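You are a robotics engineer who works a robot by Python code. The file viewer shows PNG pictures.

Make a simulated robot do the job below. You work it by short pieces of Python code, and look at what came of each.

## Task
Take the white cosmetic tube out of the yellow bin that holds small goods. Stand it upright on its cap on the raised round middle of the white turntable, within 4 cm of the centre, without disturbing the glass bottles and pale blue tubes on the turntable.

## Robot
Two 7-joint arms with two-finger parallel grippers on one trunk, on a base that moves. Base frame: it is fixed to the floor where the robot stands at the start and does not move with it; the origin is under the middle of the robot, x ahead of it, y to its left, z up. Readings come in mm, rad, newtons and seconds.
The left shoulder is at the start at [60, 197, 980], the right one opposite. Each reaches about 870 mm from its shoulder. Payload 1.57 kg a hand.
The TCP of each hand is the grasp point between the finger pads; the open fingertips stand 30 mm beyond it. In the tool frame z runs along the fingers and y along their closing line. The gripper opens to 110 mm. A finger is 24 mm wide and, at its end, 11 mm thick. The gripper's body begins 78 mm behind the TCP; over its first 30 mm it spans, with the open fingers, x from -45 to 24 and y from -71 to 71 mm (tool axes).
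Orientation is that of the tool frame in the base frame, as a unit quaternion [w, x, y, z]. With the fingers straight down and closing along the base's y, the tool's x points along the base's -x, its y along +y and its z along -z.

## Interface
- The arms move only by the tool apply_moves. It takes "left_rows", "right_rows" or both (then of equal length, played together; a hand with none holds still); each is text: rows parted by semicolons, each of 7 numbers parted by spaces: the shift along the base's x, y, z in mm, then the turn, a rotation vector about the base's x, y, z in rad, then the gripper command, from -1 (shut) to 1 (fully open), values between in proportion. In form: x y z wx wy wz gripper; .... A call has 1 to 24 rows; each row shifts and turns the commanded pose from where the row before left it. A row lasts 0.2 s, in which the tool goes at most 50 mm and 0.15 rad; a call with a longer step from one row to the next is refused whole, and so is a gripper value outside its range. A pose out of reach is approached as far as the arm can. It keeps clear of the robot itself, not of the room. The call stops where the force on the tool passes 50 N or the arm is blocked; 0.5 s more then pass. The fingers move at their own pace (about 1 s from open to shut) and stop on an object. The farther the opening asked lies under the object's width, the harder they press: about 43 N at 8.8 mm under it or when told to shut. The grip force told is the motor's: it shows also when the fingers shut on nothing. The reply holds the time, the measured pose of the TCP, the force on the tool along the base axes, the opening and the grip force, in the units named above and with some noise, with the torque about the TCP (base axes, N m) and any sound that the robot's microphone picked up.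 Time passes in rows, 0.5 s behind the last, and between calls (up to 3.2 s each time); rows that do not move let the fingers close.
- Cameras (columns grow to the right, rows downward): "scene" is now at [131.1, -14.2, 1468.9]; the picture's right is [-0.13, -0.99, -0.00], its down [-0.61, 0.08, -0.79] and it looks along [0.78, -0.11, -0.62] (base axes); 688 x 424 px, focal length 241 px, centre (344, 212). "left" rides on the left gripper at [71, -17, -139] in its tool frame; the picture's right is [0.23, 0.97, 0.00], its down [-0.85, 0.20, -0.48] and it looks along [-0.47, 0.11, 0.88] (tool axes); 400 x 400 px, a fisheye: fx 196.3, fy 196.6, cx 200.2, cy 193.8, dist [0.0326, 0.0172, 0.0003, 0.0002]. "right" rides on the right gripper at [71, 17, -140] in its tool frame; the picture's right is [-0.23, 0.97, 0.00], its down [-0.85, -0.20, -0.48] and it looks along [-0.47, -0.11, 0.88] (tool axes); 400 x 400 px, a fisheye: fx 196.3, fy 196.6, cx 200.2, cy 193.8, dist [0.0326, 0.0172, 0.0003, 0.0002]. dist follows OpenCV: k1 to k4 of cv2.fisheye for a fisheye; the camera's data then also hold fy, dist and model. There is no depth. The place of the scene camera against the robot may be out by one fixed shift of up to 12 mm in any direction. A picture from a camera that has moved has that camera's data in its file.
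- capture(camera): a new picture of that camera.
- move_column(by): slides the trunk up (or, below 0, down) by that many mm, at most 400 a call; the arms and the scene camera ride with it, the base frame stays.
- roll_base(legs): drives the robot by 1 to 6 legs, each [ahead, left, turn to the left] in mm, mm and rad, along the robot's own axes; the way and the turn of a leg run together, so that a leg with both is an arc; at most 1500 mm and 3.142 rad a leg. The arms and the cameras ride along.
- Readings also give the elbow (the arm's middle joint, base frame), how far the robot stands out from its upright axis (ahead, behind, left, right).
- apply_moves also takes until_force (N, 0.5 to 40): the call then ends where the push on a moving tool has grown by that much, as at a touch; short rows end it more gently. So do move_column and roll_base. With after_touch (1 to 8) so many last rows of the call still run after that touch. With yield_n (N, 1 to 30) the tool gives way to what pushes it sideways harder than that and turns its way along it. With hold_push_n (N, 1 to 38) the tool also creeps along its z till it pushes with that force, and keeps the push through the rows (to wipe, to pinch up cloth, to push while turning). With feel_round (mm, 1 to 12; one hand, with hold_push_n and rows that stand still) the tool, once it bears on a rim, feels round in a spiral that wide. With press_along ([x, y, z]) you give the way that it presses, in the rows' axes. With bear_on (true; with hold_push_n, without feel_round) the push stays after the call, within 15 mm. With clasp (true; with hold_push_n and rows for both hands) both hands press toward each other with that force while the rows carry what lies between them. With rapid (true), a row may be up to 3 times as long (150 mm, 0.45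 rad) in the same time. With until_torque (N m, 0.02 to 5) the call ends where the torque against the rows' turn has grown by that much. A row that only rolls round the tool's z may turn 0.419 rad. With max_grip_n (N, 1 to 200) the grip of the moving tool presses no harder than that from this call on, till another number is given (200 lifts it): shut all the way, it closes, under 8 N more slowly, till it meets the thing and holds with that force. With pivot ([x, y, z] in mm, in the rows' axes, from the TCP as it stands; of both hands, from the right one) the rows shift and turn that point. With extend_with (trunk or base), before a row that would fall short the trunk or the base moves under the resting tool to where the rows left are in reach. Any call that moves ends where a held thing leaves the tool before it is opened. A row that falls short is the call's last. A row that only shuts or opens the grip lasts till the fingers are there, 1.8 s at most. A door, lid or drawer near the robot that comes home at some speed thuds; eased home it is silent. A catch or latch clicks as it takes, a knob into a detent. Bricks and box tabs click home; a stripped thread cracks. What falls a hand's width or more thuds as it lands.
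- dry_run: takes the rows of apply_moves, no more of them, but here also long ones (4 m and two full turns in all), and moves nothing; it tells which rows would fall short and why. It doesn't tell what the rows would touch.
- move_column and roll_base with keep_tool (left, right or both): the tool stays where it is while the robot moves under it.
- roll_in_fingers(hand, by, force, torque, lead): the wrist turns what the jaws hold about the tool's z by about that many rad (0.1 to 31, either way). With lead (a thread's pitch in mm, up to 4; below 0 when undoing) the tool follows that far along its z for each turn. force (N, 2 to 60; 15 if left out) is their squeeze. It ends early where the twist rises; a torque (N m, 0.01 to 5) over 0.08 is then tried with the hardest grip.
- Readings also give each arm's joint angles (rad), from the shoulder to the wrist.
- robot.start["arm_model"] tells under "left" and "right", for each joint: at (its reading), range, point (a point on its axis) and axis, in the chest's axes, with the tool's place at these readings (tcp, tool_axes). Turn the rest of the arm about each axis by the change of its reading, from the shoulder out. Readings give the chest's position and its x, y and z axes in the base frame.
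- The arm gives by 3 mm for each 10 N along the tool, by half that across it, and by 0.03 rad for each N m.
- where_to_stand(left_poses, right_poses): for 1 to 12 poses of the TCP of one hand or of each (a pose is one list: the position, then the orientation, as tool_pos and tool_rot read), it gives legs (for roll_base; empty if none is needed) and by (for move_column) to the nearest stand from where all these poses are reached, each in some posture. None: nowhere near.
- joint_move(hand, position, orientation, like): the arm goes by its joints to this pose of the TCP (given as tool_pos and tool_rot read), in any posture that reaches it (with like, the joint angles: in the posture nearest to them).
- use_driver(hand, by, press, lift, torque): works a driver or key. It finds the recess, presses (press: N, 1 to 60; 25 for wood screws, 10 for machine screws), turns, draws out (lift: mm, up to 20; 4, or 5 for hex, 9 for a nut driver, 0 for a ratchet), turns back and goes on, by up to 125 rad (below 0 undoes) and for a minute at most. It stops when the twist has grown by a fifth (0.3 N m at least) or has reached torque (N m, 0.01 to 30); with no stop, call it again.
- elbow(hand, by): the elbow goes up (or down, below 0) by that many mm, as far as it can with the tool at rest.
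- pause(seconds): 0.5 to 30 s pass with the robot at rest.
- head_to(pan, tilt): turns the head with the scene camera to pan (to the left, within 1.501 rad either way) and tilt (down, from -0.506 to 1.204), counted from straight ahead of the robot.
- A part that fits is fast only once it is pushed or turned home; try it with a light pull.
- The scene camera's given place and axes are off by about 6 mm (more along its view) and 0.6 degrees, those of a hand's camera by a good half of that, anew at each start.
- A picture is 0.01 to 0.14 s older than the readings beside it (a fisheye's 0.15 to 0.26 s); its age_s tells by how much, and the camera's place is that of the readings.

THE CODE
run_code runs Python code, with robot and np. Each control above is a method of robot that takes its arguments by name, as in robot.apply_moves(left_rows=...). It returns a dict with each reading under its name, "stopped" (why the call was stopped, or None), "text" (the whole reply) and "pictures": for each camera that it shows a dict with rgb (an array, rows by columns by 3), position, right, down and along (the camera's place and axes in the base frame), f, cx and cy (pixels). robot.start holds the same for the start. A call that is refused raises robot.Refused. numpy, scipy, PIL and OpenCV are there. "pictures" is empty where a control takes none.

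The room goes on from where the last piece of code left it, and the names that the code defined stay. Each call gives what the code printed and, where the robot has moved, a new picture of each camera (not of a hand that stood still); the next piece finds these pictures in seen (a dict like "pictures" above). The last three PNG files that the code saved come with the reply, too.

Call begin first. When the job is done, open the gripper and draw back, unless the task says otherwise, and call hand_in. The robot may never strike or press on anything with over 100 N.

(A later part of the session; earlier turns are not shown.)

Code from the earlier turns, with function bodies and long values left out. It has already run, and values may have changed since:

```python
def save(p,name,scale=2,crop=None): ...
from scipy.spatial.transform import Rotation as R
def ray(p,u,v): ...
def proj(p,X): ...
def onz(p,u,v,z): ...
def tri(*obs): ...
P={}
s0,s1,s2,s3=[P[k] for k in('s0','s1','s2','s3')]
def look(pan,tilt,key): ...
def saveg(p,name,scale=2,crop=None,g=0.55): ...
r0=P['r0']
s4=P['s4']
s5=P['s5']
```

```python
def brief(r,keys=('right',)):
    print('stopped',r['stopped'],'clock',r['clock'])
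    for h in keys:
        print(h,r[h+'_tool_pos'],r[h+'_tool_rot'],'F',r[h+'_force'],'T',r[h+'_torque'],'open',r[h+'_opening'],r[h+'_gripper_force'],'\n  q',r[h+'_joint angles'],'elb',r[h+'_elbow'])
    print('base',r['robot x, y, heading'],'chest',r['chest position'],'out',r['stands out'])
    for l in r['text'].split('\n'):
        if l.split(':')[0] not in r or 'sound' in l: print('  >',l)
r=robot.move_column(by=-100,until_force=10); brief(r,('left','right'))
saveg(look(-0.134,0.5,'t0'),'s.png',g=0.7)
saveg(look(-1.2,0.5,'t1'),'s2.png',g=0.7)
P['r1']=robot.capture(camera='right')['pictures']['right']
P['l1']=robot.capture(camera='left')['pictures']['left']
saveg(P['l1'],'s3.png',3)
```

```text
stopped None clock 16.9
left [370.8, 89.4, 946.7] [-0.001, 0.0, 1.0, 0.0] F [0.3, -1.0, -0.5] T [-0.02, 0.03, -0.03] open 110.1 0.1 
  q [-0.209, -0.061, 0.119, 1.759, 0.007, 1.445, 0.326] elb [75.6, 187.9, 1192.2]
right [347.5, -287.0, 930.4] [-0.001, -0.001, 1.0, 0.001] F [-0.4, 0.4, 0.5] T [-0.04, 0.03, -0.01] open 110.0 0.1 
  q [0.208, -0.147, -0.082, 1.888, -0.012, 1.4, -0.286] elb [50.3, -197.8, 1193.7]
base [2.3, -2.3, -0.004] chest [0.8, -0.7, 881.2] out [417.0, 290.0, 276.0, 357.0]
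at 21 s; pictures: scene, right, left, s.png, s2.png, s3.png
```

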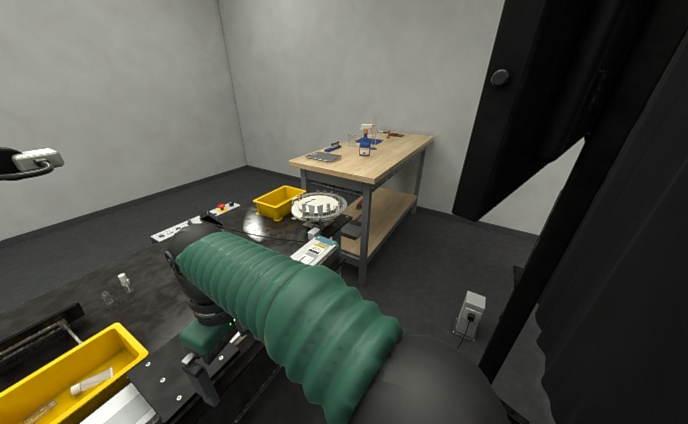

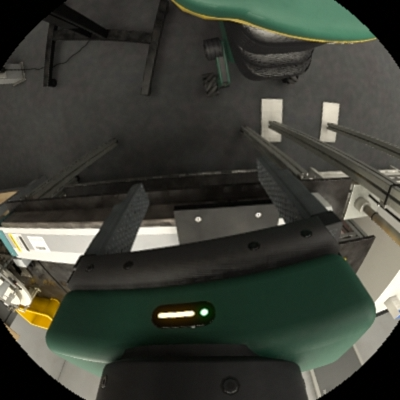

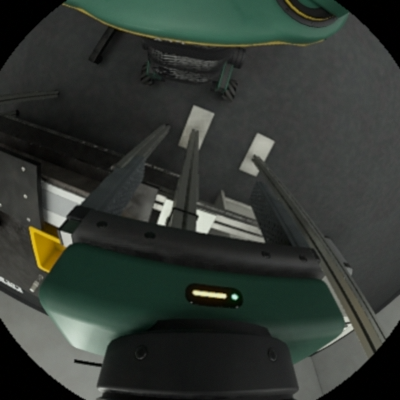

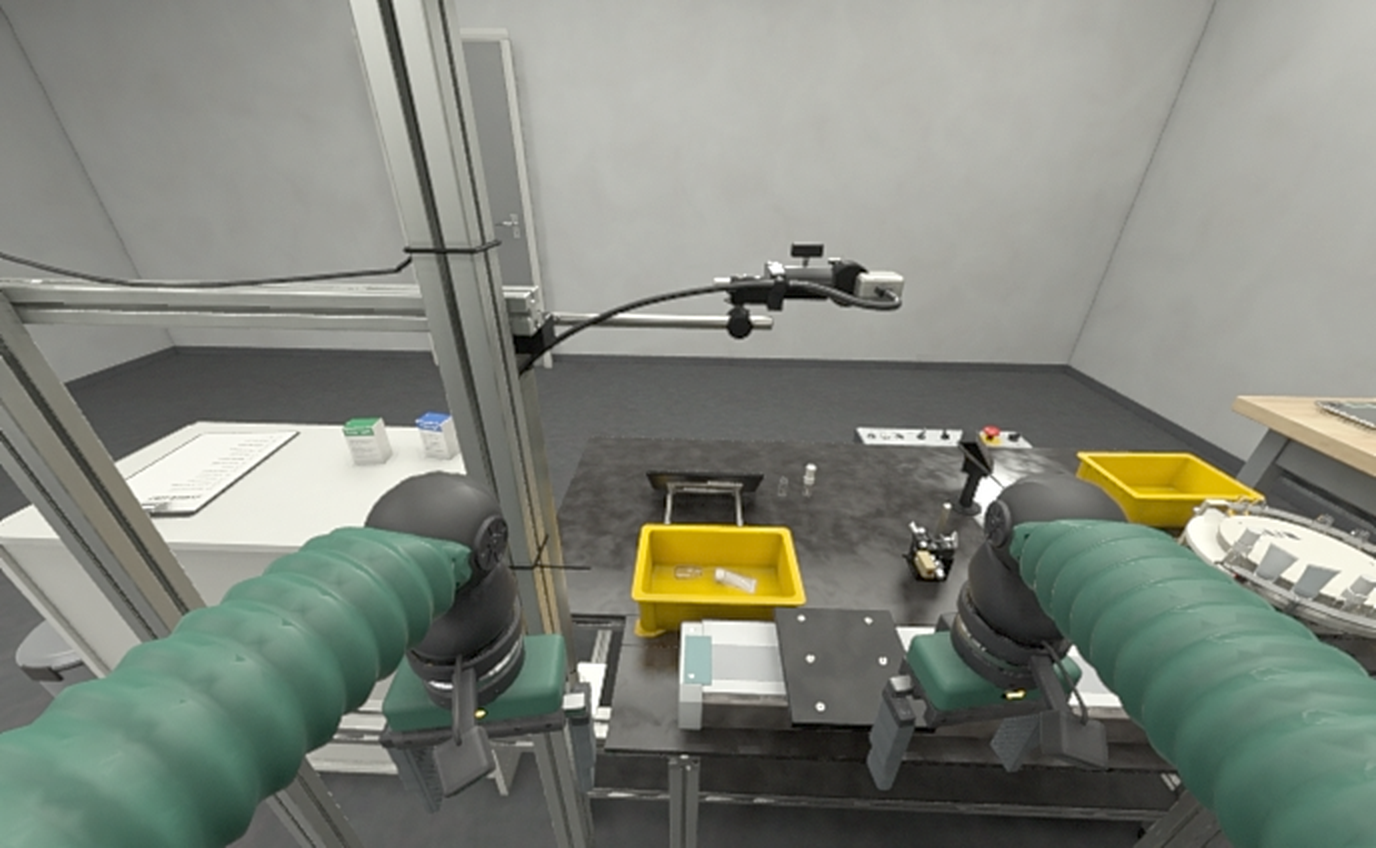

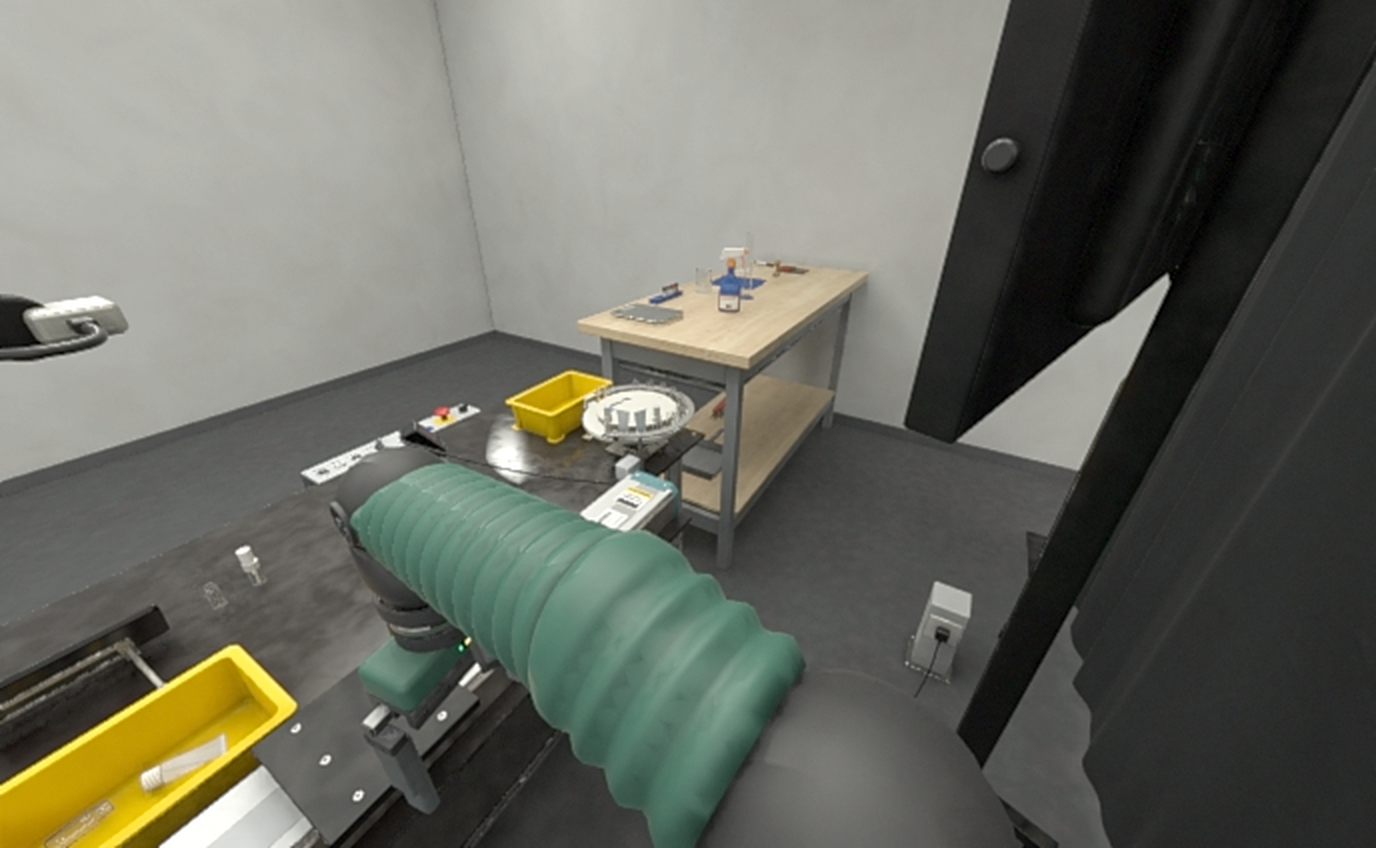

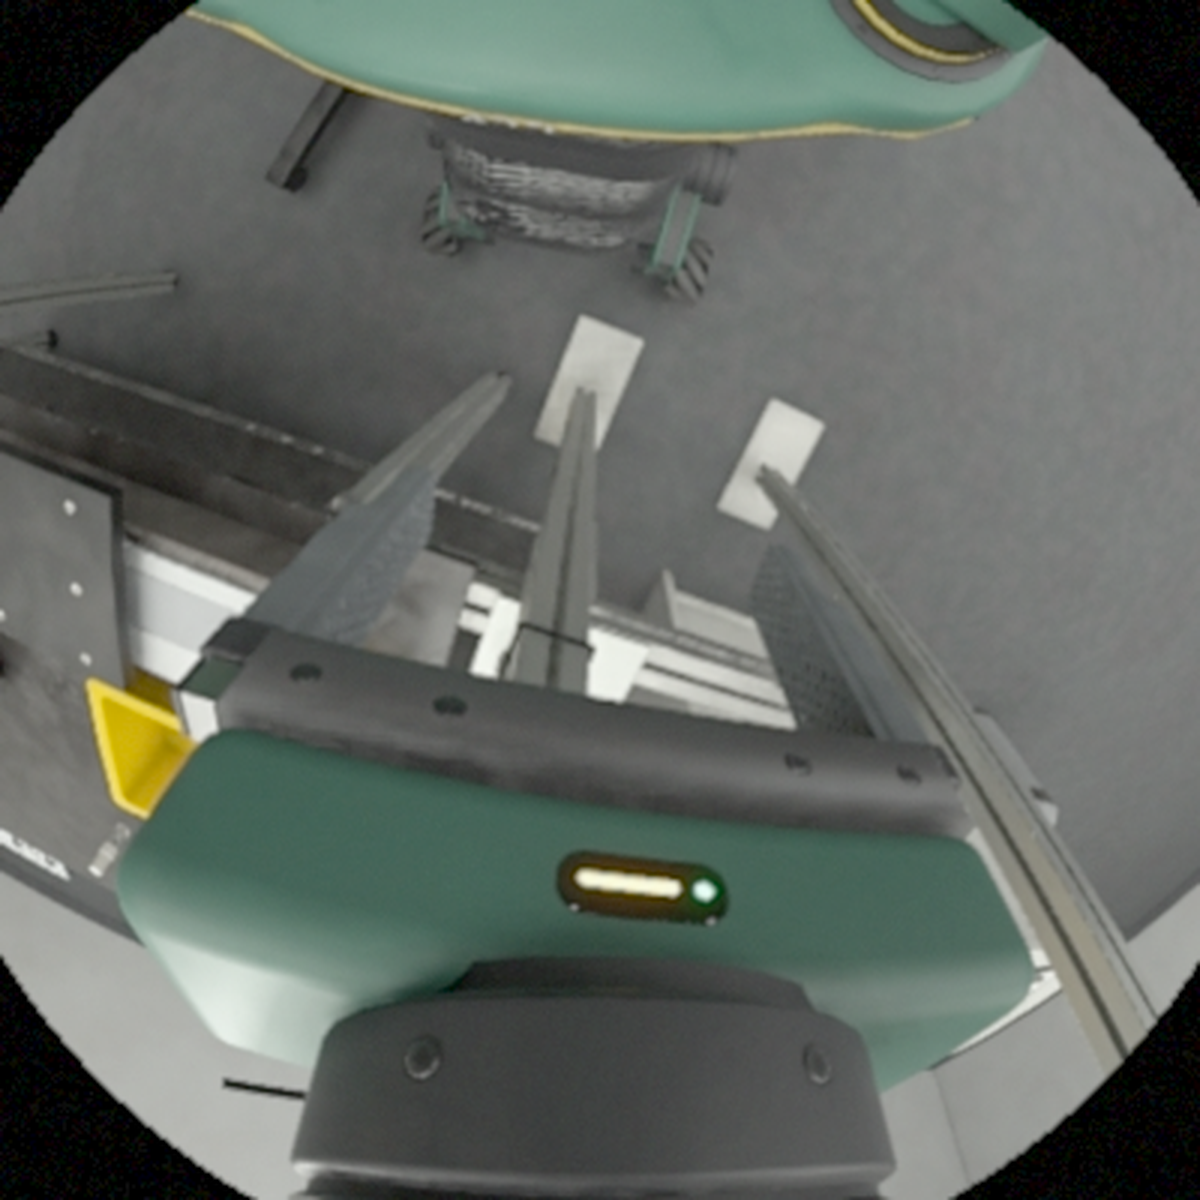

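```python
t0,t1,r1,l1=[P[k] for k in('t0','t1','r1','l1')]
print('boom knob',tri((s0,737/2,322/2),(s1,338/2,402/2),(t0,739/2,323/2)))
print('boom rod end',tri((s0,767/2,317/2),(s1,374/2,389/2),(t0,773/2,323/2)))
print('boom cam',tri((s0,890/2,275/2),(s1,495/2,315/2),(t0,901/2,282/2),(t1,122/2,315/2)))
print('boom cable low',tri((s0,868/2,316/2),(s1,465/2,358/2),(t0,885/2,306/2)))
print('rod root',tri((s0,556/2,313/2),(t0,552/2,319/2)))
print('bin far right',tri((s0,781/2,477/2),(t0,789/2,527/2),(s1,500/2,533/2),(t1,238/2,646/2)))
print('bin near right',tri((s0,793/2,547/2),(t0,804/2,603/2),(s1,536/2,594/2),(t1,297/2,706/2),(l1,88/3,680/3)))
print('bin far left',tri((s0,648/2,475/2),(t0,643/2,525/2)))
print('bin near left',tri((s0,640/2,543/2),(t0,632/2,599/2)))
print('screw',tri((s0,801/2,637/2),(t0,820/2,707/2),(r0,735/3,557/3),(l1,70/3,507/3),(r1,258.5,214.5)))
print('sensor top',tri((s0,958/2,386/2),(t0,970/2,445/2)),'base',tri((s0,948/2,452/2),(t0,966/2,508/2)))
print('jig top',tri((s0,929/2,458/2),(t0,946/2,506/2)))
print('table corner',tri((s0,620/2,665/2),(t0,606/2,748/2),(l1,474/3,567/3)))
print('turntable',tri((s1,828/2,400/2),(s2,495/2,357/2),(s4,448/2,770/2),(t1,640/2,410/2),(t0,1300/2,552/2)))
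print('monitor',tri((s1,1210/2,631/2),(s2,738/2,418/2),(t1,953/2,442/2)),tri((s1,1153/2,592/2),(s2,703/2,407/2),(t1,905/2,425/2)))
print('mon far',tri((s2,915/2,210/2),(t1,1170/2,275/2)))
print('foot tip',tri((r0,452/3,285/3),(r1,146,94),(l1,272/3,183/3)))
print('foot rear',tri((r0,503/3,30/3),(r1,165,2)))
print('bench corner',tri((s1,961/2,368/2),(s2,600/2,283/2),(t1,750/2,360/2),(s4,587/2,668/2)))
AM=robot.start['arm_model']
def fk(h,q,chest=(0,0,0),C=np.eye(3)):
    m=AM[h];T=np.eye(4);pts=[];axs=[]
    for i in range(7):
        p=np.array(m['point'][i]);a=np.array(m['axis'][i]);a=a/np.linalg.norm(a)
        pts.append(T[:3,:3]@p+T[:3,3]);axs.append(T[:3,:3]@a)
        Rm=R.from_rotvec(a*(q[i]-m['at'][i])).as_matrix();Ti=np.eye(4);Ti[:3,:3]=Rm;Ti[:3,3]=p-Rm@p;T=T@Ti
    tcp=T[:3,:3]@np.array(m['tcp'])+T[:3,3];Rt=T[:3,:3]@np.array(m['tool_axes']).T
    pts=np.array(pts+[tcp])@C.T+np.array(chest)
    return pts,C@Rt
print(fk('right',r['right_joint angles'],r['chest position']))
```

```text
boom knob (array([ 542.6, -115.7, 1263.5]), [2.4, 3.7, 1.5])
boom rod end (array([ 544.2, -145.3, 1263.7]), [1.4, 4.5, 3.8])
boom cam (array([ 552.8, -265.3, 1294.2]), [2.1, 2.5, 3.6, 1.7])
boom cable low (array([ 459.9, -199. , 1301.4]), [2.5, 7.2, 5.9])
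rod root (array([ 596.3,   54.4, 1256.5]), [2.8, 2.8])
bin far right (array([ 706.4, -255. ,  878.6]), [0.8, 3.6, 3.9, 2.1])
bin near right (array([ 602.4, -246.7,  827.9]), [6.5, 5.1, 1.8, 11.1, 3.8])
bin far left (array([758.5, -25.8, 861.4]), [1.1, 1.1])
bin near left (array([624.6,  -2.4, 842.6]), [1.3, 1.3])
screw (array([ 458.2, -219.7,  821.8]), [7.4, 6.7, 4.9, 2.9, 6.7])
sensor top (array([1130.8, -907.4,  723.8]), [5.3, 5.3]) base (array([ 854. , -700.4,  750.2]), [2.2, 2.2])
jig top (array([ 713.7, -530.8,  881.4]), [1.9, 1.9])
table corner (array([459.5,  37.1, 791.4]), [1.0, 2.6, 1.7])
turntable (array([  555.9, -1014.1,   866.5]), [4.0, 6.5, 15.1, 6.5, 2.7])
monitor (array([  21.4, -343.7, 1264.7]), [2.0, 2.3, 1.6]) (array([  44.4, -349.7, 1267.2]), [2.2, 2.9, 1.8])
mon far (array([-193.5, -727.6, 1289.4]), [2.2, 2.2])
foot tip (array([ 201.9, -530.9,   62.1]), [0.8, 3.3, 3.0])
foot rear (array([-150.7, -316. ,  231.3]), [4.3, 4.3])
bench corner (array([  369.4, -1322.4,   912.4]), [5.3, 7.8, 7.3, 15.0])
(array([[  59.8  , -197.5  ,  782.3  ],
       [  59.7  , -197.4  ,  882.3  ],
       [  46.21 , -194.503,  974.531],
       [  48.384, -197.897, 1194.725],
       [ 147.673, -227.662, 1213.061],
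       [ 346.504, -286.439, 1177.631],
       [ 346.609, -286.441, 1107.631],
       [ 346.82 , -286.447,  934.631]]), array([[-1.   ,  0.001,  0.001],
       [ 0.001,  1.   , -0.   ],
       [-0.001, -0.   , -1.   ]]))
at 21 s; pictures: none, as the robot has not moved
```

```python
S={'r':r}
def q2R(q): return R.from_quat([q[1],q[2],q[3],q[0]]).as_matrix()
def R2q(M):
    x=R.from_matrix(M).as_quat();return [float(x[3]),float(x[0]),float(x[1]),float(x[2])]
def state():
    S['r']=robot.capture(camera='scene');return S['r']
def pose(h):
    r=S['r'];return np.array(r[h+'_tool_pos']),q2R(r[h+'_tool_rot'])
def ori(z,x):
    z=np.array(z,float);z/=np.linalg.norm(z);x=np.array(x,float);x=x-z*(x@z);x/=np.linalg.norm(x);return np.c_[x,np.cross(z,x),z]
def azel(az,down,roll=0):
    # fingers point to azimuth az, pitched down by 'down'; roll 0: camera underneath/back (as at the start); roll pi: camera on top
    z=np.array([np.cos(az)*np.cos(down),np.sin(az)*np.cos(down),-np.sin(down)])
    x=np.array([-np.cos(az)*np.sin(down),-np.sin(az)*np.sin(down),-np.cos(down)])
    return ori(z,x)@R.from_rotvec([0,0,roll]).as_matrix()
G={'left':1.0,'right':1.0}
def mkrows(h,wps,step=30,astep=0.1,g=None,start=None):
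    p,M=start if start else pose(h);rows=[]
    if g is None:g=G[h]
    for p2,M2 in wps:
        p2=p if p2 is None else np.array(p2,float);M2=M if M2 is None else M2
        d=p2-p;w=R.from_matrix(M2@M.T).as_rotvec()
        n=max(1,int(np.ceil(max(np.linalg.norm(d)/step,np.linalg.norm(w)/astep))))
        rows+=[list(d/n)+list(w/n)+[g]]*n;p,M=p2,M2
    return rows
def txt(rows): return '; '.join(' '.join('%.4f'%v for v in x) for x in rows)
def go(h,wps,step=30,astep=0.1,g=None,quiet=False,**kw):
    if g is not None:G[h]=g
    rows=mkrows(h,wps,step,astep)
    for i in range(0,len(rows),24):
        r=robot.apply_moves(**{h+'_rows':txt(rows[i:i+24])},**kw);S['r']=r
        if r['stopped']:break
    if not quiet:brief(r,(h,))
    return r
def dry(h,wps):
    rows=mkrows(h,wps,4000,10)
    r=robot.dry_run(**{h+'_rows':txt(rows)});print(r['text']);return r
def cap(c,key):
    P[key]=robot.capture(camera=c)['pictures'][c];return P[key]
print(state().keys())
M=azel(0.1,0.9)
dry('right',[((400,-230,960),None),((490,-170,960),M)])
```

```text
dict_keys(['stopped', 'text', 'taken', 'pictures'])
Traceback (most recent call last):
  File "code9", line 43, in <module>
    dry('right',[((400,-230,960),None),((490,-170,960),M)])
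    ~~~^^^^^^^^^^^^^^^^^^^^^^^^^^^^^^^^^^^^^^^^^^^^^^^^^^^^
  File "code9", line 37, in dry
    rows=mkrows(h,wps,4000,10)
  File "code9", line 19, in mkrows
    p,M=start if start else pose(h);rows=[]
                            ~~~~^^^
  File "code9", line 9, in pose
    r=S['r'];return np.array(r[h+'_tool_pos']),q2R(r[h+'_tool_rot'])
                             ~^^^^^^^^^^^^^^^
KeyError: 'right_tool_pos'
at 21 s; pictures: none, as the robot has not moved
```

```python
def state():
    S['r']=robot.pause(seconds=0.5);return S['r']
state()
M=azel(0.1,0.9)
r=dry('right',[((400,-230,950),azel(0.05,1.25)),((500,-170,950),M)]);print(r.keys())
```

```text
every row is in reach
dict_keys(['stopped', 'text', 'every row is in reach', 'pictures'])
at 21 s; pictures: scene
```

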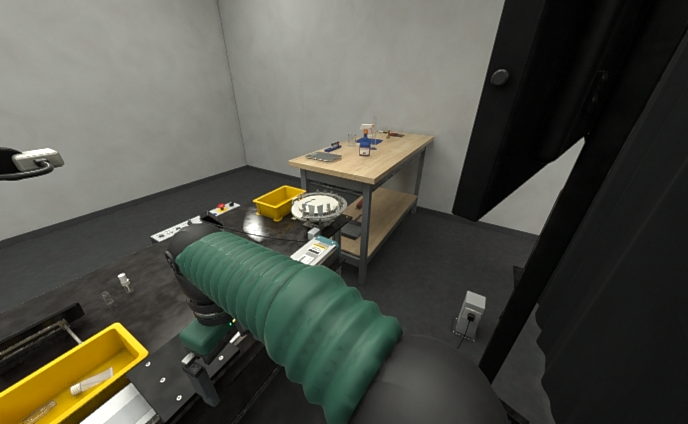

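```python
robot.head_to(pan=-0.25,tilt=0.65)
r=go('right',[((400,-230,950),azel(0.05,1.25)),((520,-170,950),M)])
saveg(cap('right','r2'),'s.png',3,g=0.8)
```

```text
stopped None clock 25.6
right [521.2, -168.8, 951.9] [0.33, -0.045, 0.943, 0.017] F [0.6, 0.0, -0.5] T [0.0, -0.03, 0.0] open 110.0 0.1 
  q [0.07, -0.11, 0.105, 1.958, 0.086, 0.621, -0.112] elb [59.9, -195.9, 1194.3]
base [2.3, -2.3, -0.004] chest [0.9, -0.4, 881.2] out [554.0, 290.0, 276.0, 269.0]
at 26 s; pictures: scene, right, s.png
```

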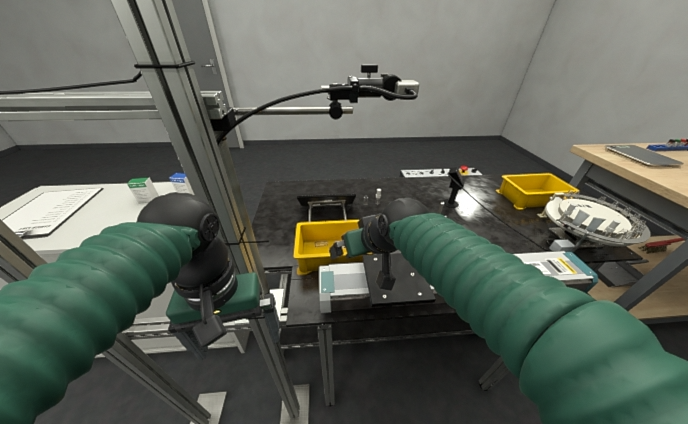

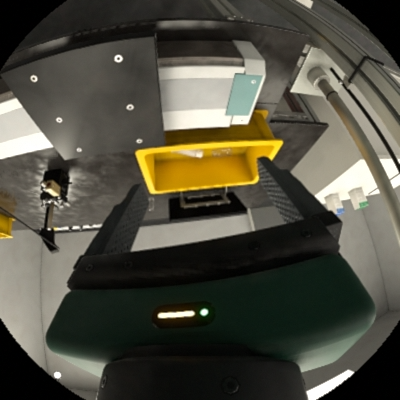

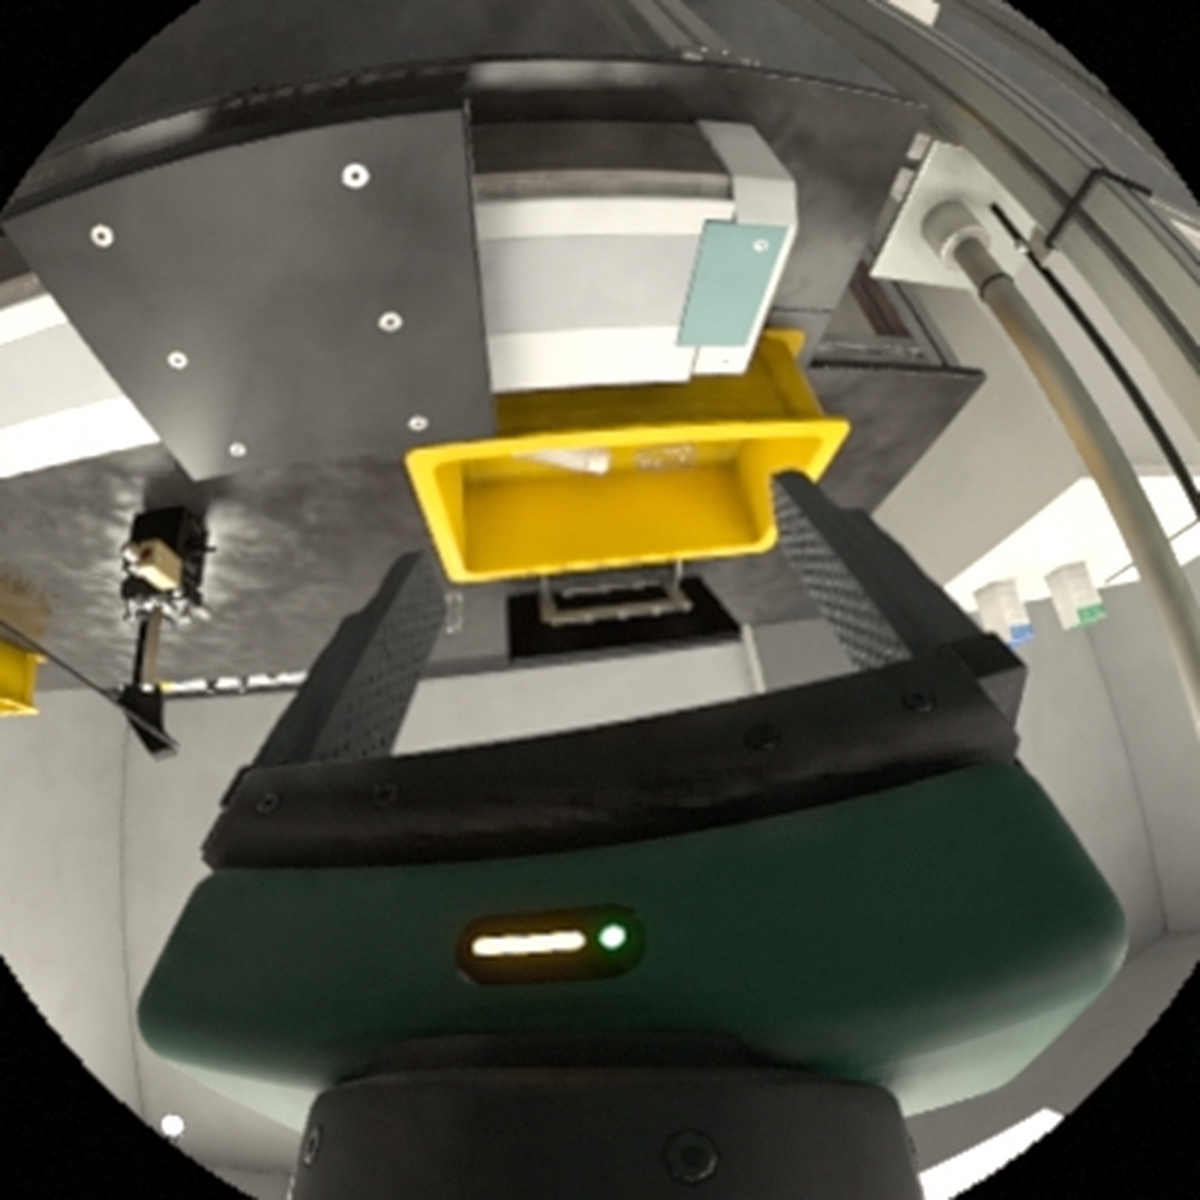

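```python
r2=P['r2']
print('nr',tri((r2,405/3,457/3),(t0,804/2,603/2),(s0,793/2,547/2),(l1,88/3,680/3)))
print('nl',tri((r2,850/3,422/3),(t0,632/2,599/2),(s0,640/2,543/2)))
print('fr',tri((r2,452/3,582/3),(t0,789/2,527/2),(s0,781/2,477/2)))
print('fl',tri((r2,773/3,548/3),(t0,643/2,525/2),(s0,648/2,475/2)))
print('cap',tri((r2,605/3,462/3),(t0,718/2,574/2),(s0,715/2,518/2)))
print('screw',tri((r2,355/3,176/3),(r0,735/3,557/3),(r1,258.5,214.5)),tri((r2,390/3,322/3),(r0,731/3,636/3)))
dry('right',[((700,-160,935),azel(0.1,1.0))])
```

```text
nr (array([ 605. , -253.9,  821.9]), [12.1, 5.3, 4.5, 4.8])
nl (array([653.6,  -3.5, 812.6]), [6.9, 3.9, 3.6])
fr (array([ 746.8, -275.6,  836.9]), [6.0, 2.9, 3.2])
fl (array([804. , -29. , 823.1]), [6.5, 3.5, 3.8])
cap (array([ 731.6, -151.5,  763.2]), [9.4, 4.0, 5.4])
screw (array([ 453.1, -224.6,  839. ]), [0.3, 0.5, 0.3]) (array([ 514.3, -234.7,  837.5]), [0.1, 0.1])
every row is in reach
at 26 s; pictures: scene
```

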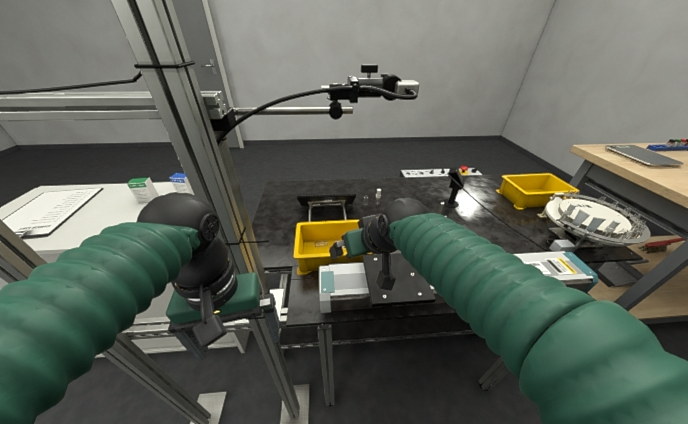

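```python
r=go('right',[((680,-170,935),azel(0.1,0.95))])
saveg(cap('right','r3'),'s.png',3,g=0.8)
r=go('right',[((710,-110,920),azel(0.1,1.1))])
saveg(cap('right','r4'),'s2.png',3,g=0.8)
```

```text
stopped None clock 27.4
right [678.4, -171.2, 934.7] [0.303, -0.048, 0.952, 0.015] F [0.4, 0.9, 0.5] T [-0.01, -0.01, 0.02] open 110.0 0.0 
  q [0.038, 0.447, 0.098, 1.278, -0.009, 0.803, -0.059] elb [227.4, -200.2, 1143.7]
base [2.4, -2.3, -0.004] chest [1.1, -0.4, 881.3] out [711.0, 289.0, 277.0, 267.0]
stopped None clock 28.6
right [710.5, -108.6, 920.1] [0.234, -0.048, 0.971, 0.012] F [0.4, 0.4, 0.5] T [0.01, 0.03, 0.02] open 110.0 0.0 
  q [-0.113, 0.74, 0.072, 0.777, -0.079, 1.152, 0.07] elb [294.2, -170.2, 1086.3]
base [2.3, -2.3, -0.004] chest [1.9, -0.9, 880.5] out [739.0, 289.0, 277.0, 271.0]
at 29 s; pictures: scene, right, s.png, s2.png
```

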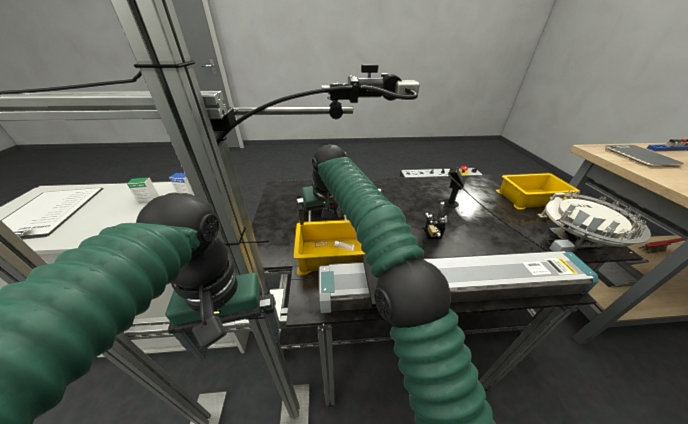

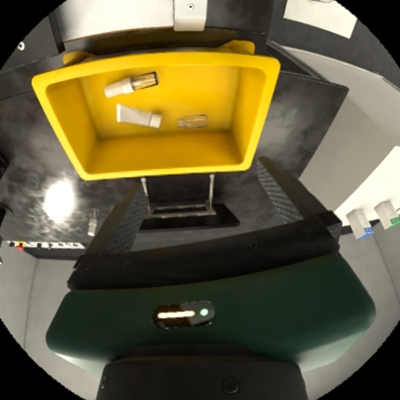

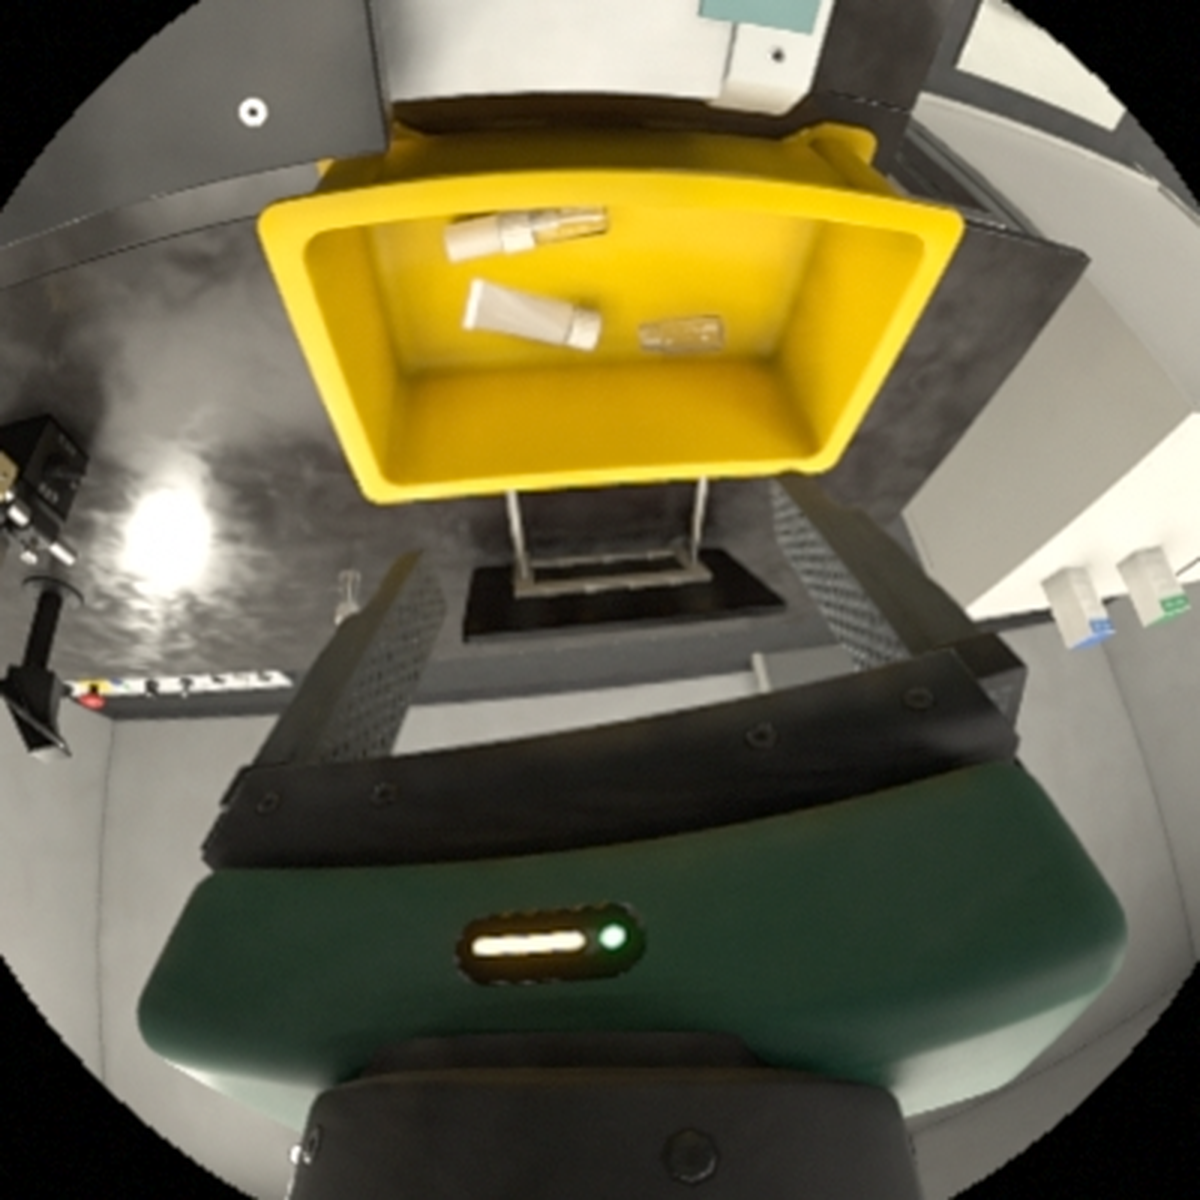

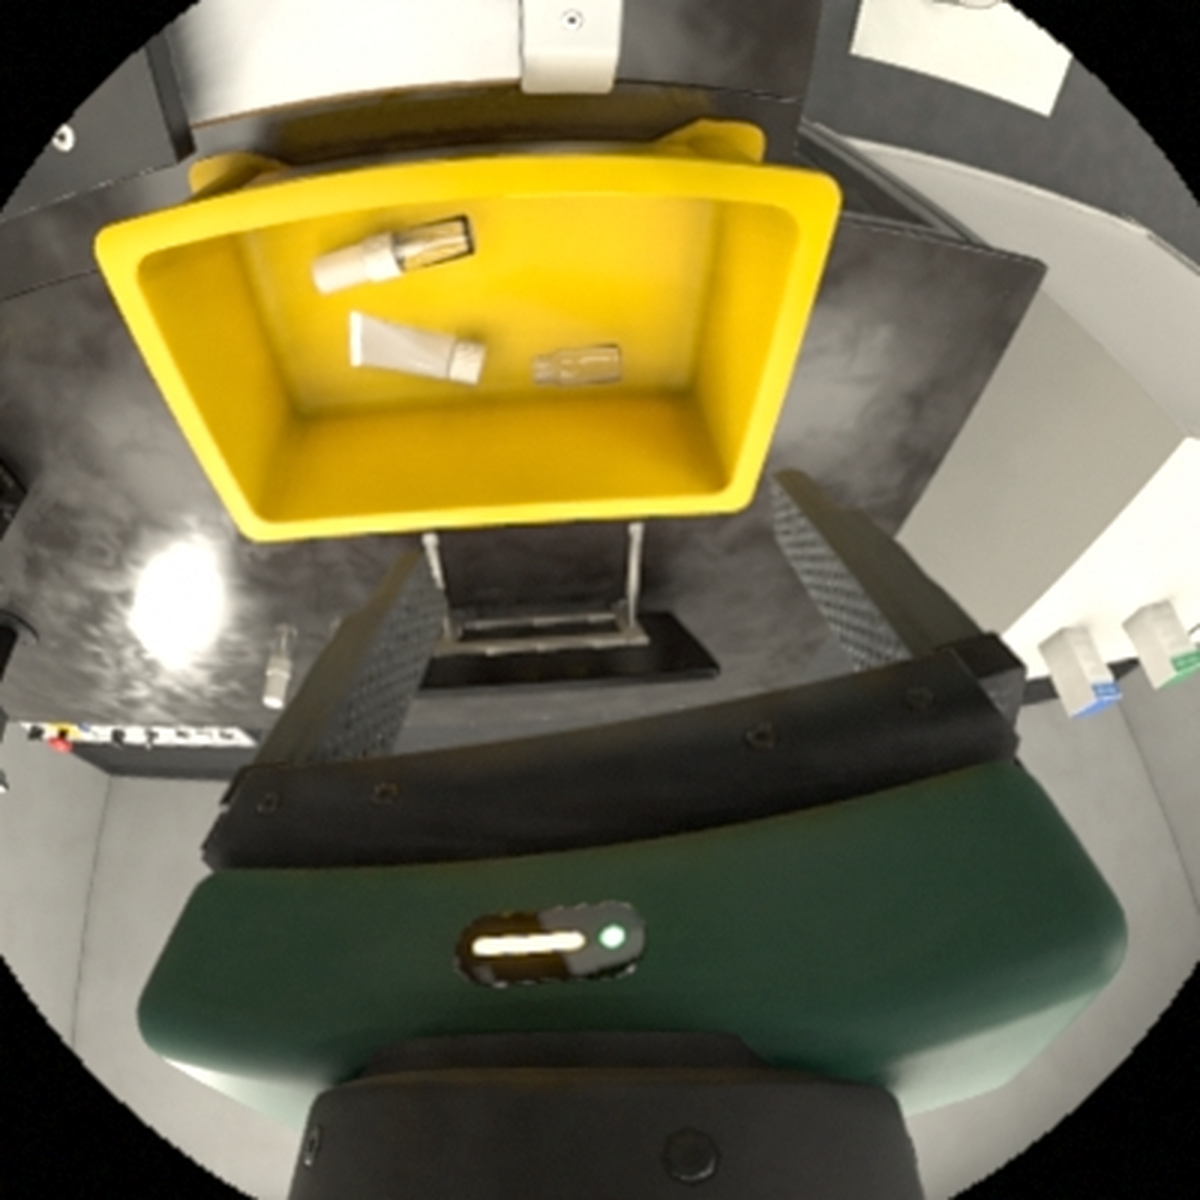

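```python
r3,r4=P['r3'],P['r4']
def T2(a,b,pa=None,pb=None,s=3):
    return tri((pa or r3,(a[0]+.5)/s-.5,(a[1]+.5)/s-.5),(pb or r4,(b[0]+.5)/s-.5,(b[1]+.5)/s-.5))
for n,a,b in [('crimp near',(474,281),(352,314)),('crimp far',(463,327),(352,365)),('cap end',(598,332),(483,364)),('cap joint',(572,326),(452,358)),
 ('rim in nr',(304,245),(139,268)),('rim in nl',(922,243),(796,218)),('rim in fr',(388,482),(266,520)),('rim in fl',(818,455),(735,488)),
 ('rim out nr',(260,215),(96,240)),('rim out nl',(962,218),(838,183)),('rim out fr',(370,500),(250,540)),('rim out fl',(830,470),(748,509)),
 ('floor fr',(402,378),(298,418)),('floor fl',(778,362),(692,394)),('spray top',(448,246),(316,277)),('spray bot',(606,220),(472,234)),('vial top',(641,338),(533,370)),('vial bot',(723,332),(621,362)),
 ('table corner',(1088,258),(1046,265)),('screw',(252,112),(62,137)),('panel',(785,604),(720,672))]:
    print(n,T2(a,b))
save(r3,'s.png',10,(135,60,255,130));save(r4,'s2.png',10,(95,65,215,135))
```

```text
crimp near (array([ 700.5, -212. ,  754.7]), [0.9, 0.9])
crimp far (array([ 732.5, -226.2,  747.8]), [0.8, 0.8])
cap end (array([ 740.1, -155.5,  762.9]), [1.0, 1.0])
cap joint (array([ 730.7, -168.5,  766.5]), [0.8, 0.8])
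rim in nr (array([ 625. , -252.6,  823.2]), [0.6, 0.6])
rim in nl (array([656.7, -28.3, 825.8]), [0.8, 0.8])
rim in fr (array([ 763.5, -274.9,  819.5]), [1.0, 1.0])
rim in fl (array([798.6, -41. , 819. ]), [2.2, 2.2])
rim out nr (array([ 608.7, -261.1,  825. ]), [0.4, 0.4])
rim out nl (array([643.3, -15.4, 828. ]), [0.7, 0.7])
rim out fr (array([ 770.4, -288. ,  823.7]), [0.6, 0.6])
rim out fl (array([806. , -34.9, 826.3]), [1.1, 1.1])
floor fr (array([ 753.3, -267.8,  753.9]), [1.1, 1.1])
floor fl (array([780.4, -50.6, 761.3]), [1.1, 1.1])
spray top (array([ 673.3, -217.4,  763.5]), [0.6, 0.6])
spray bot (array([ 672.8, -145.2,  764.2]), [2.1, 2.1])
vial top (array([ 751.9, -132.3,  758.9]), [1.2, 1.2])
vial bot (array([752.8, -87.2, 761.8]), [0.6, 0.6])
table corner (array([714.2, 171.2, 744.1]), [1.3, 1.3])
screw (array([ 573.5, -242.7,  837.8]), [0.4, 0.4])
panel (array([930.9, -47. , 854.3]), [0.3, 0.3])
at 29 s; pictures: s.png, s2.png
```

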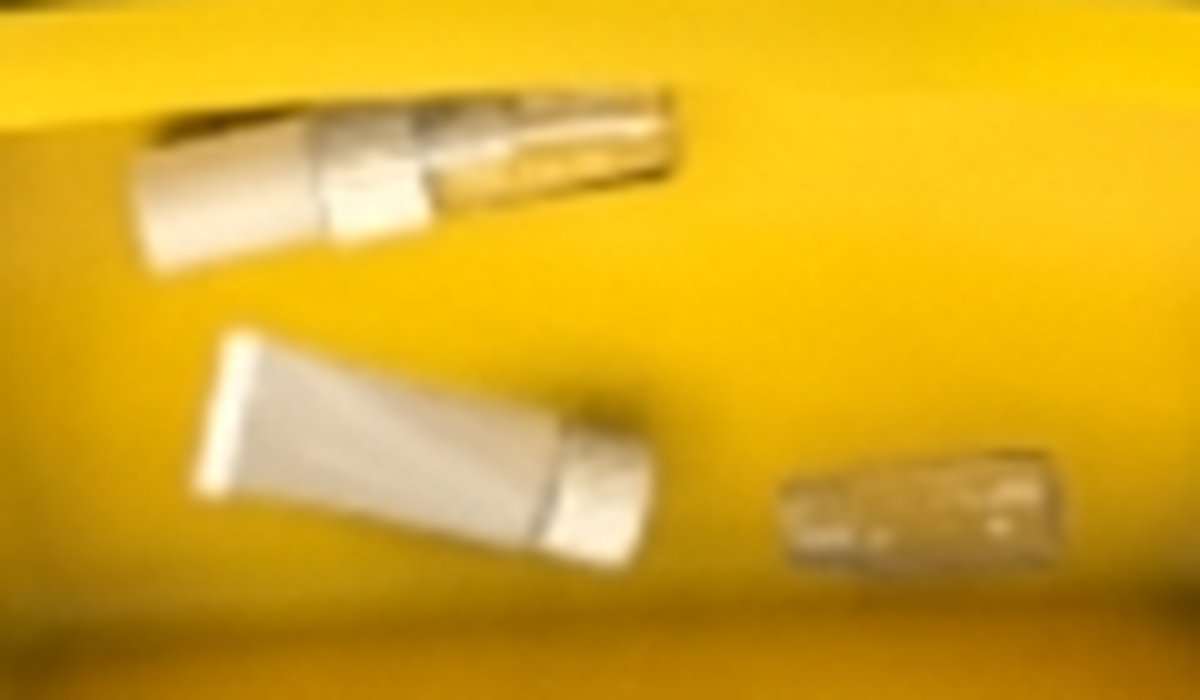

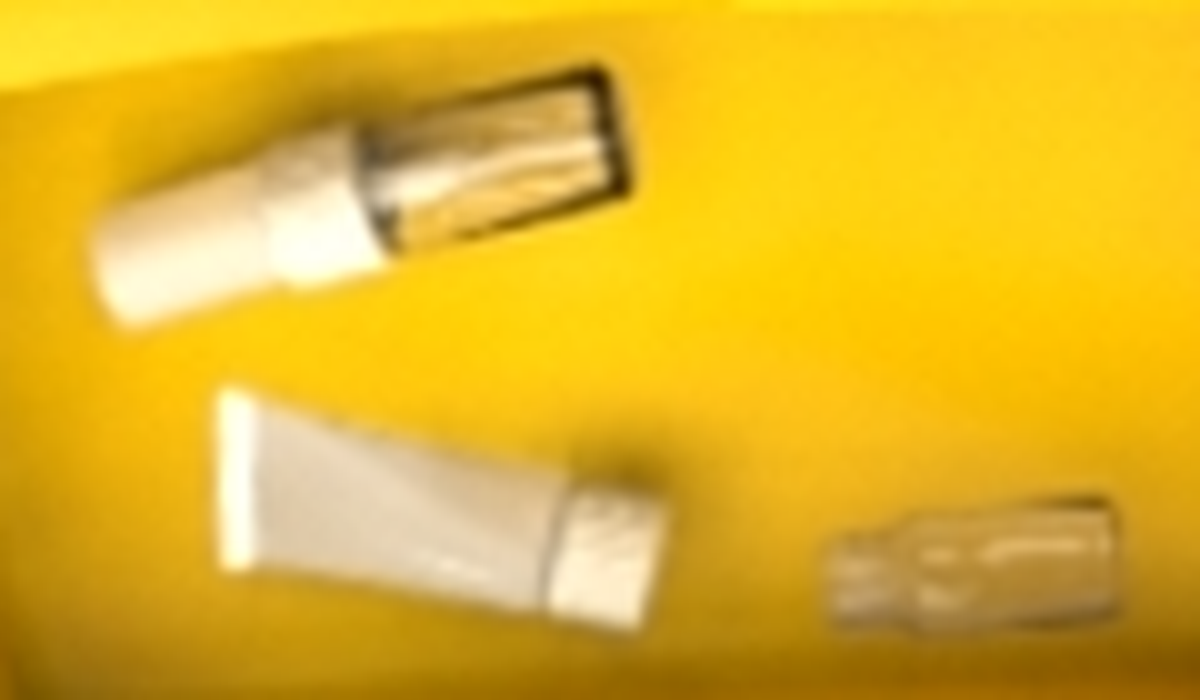

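```python
wp=[((600,-300,970),azel(-0.3,0.7)),((540,-560,1000),azel(-0.8,0.6)),((520,-700,1070),azel(-1.1,0.55))]
dry('right',wp)
r=go('right',wp[:2])
saveg(cap('right','r5'),'s.png',3,g=0.8)
```

```text
every row is in reach
stopped None clock 33.2
right [539.8, -561.1, 1001.1] [0.429, 0.342, 0.815, -0.184] F [-0.2, 0.1, 0.2] T [0.02, -0.02, -0.03] open 110.0 0.2 
  q [0.239, 0.204, -0.389, 1.625, -0.279, 0.386, 0.419] elb [150.0, -232.3, 1178.6]
base [2.3, -2.3, -0.004] chest [0.6, 0.1, 880.0] out [609.0, 290.0, 276.0, 629.0]
at 33 s; pictures: scene, right, s.png
```

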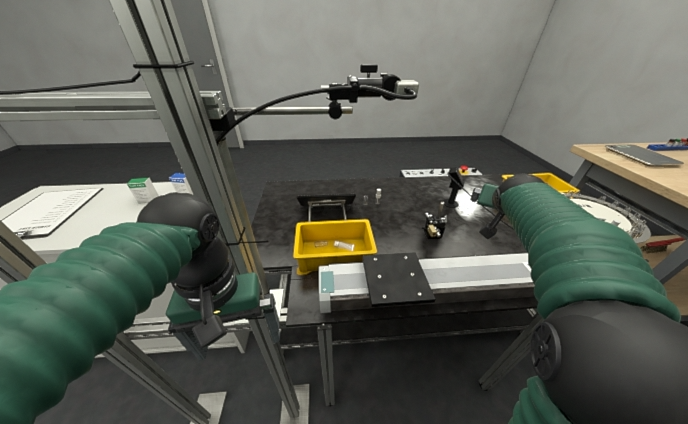

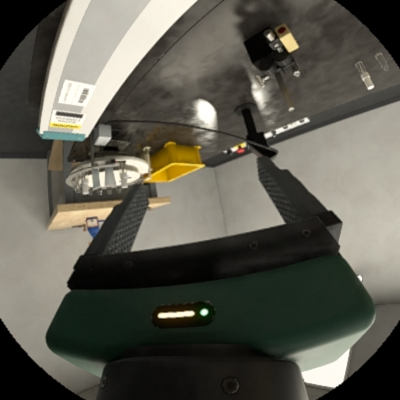

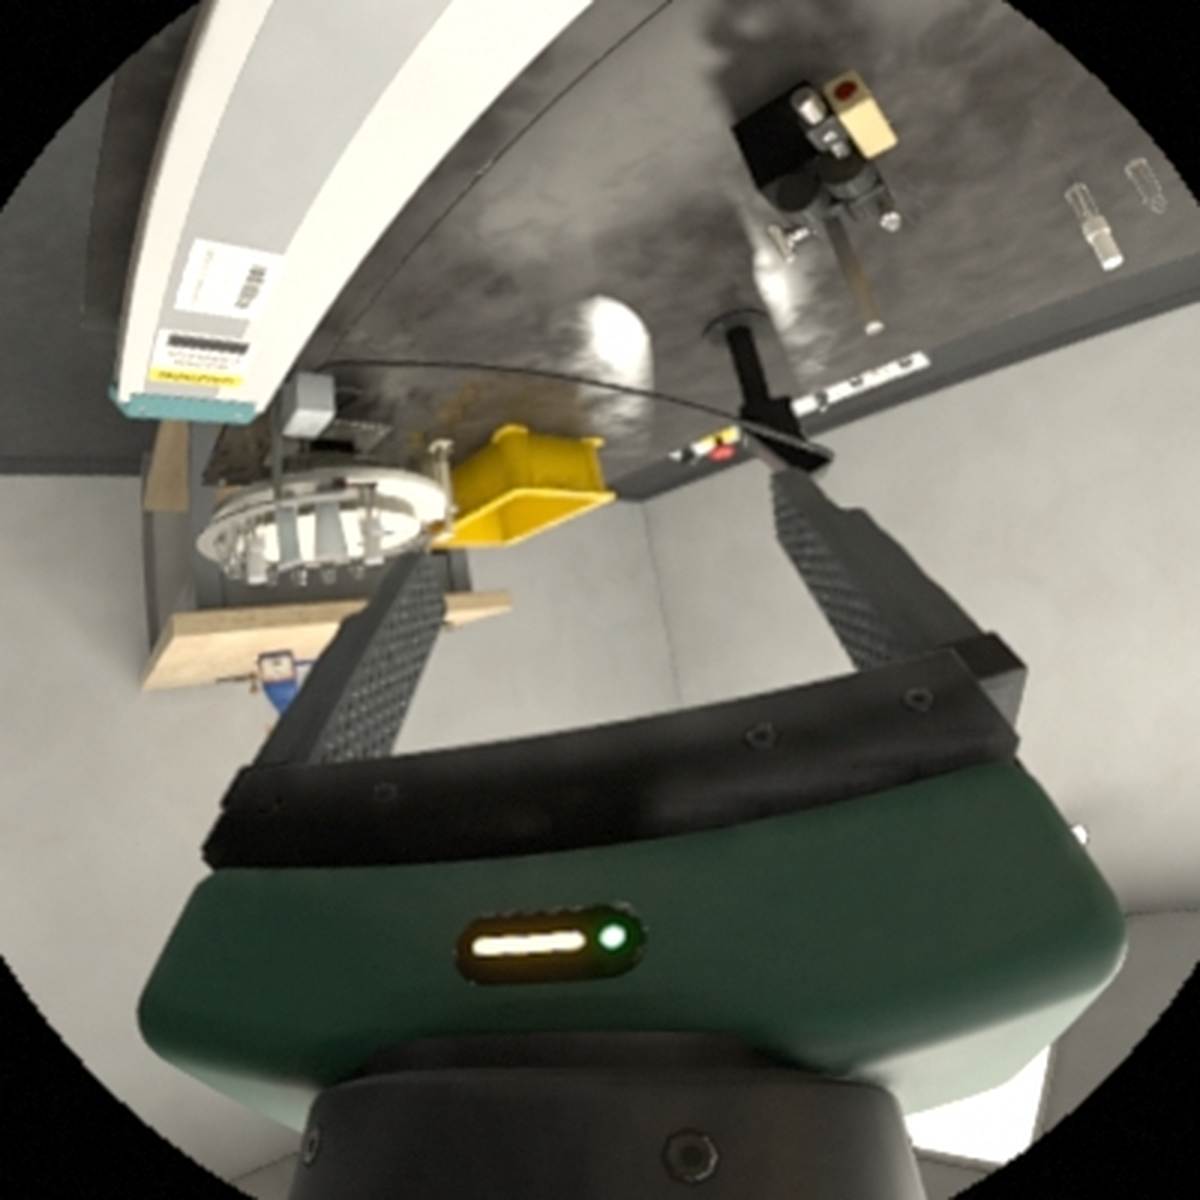

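```python
wp=[((520,-780,1130),azel(-1.2,0.45))]
dry('right',wp)
r=go('right',wp)
saveg(cap('right','r6'),'s.png',3,g=1)
save(P['r6'],'s2.png',8,(90,70,250,200))
```

```text
right hand would fall short: row 1 (row 1: the arm is stretched; short by 26.0 mm and 0.035 rad; the last pose is in reach with the trunk moved by 150.0 mm; with extend_with the robot looks for a place from which the rows are in reach)
stopped None clock 36.1
right [521.4, -758.6, 1115.2] [0.44, 0.466, 0.711, -0.29] F [-0.5, 0.7, 0.2] T [-0.02, 0.01, 0.0] open 110.0 0.1 
  q [0.71, 0.84, -0.326, 0.298, -0.11, 0.967, 0.379] elb [244.8, -368.3, 1062.6]
base [2.3, -2.3, -0.004] chest [1.2, -2.3, 877.9] out [595.0, 290.0, 275.0, 814.0]
at 36 s; pictures: scene, right, s.png, s2.png
```

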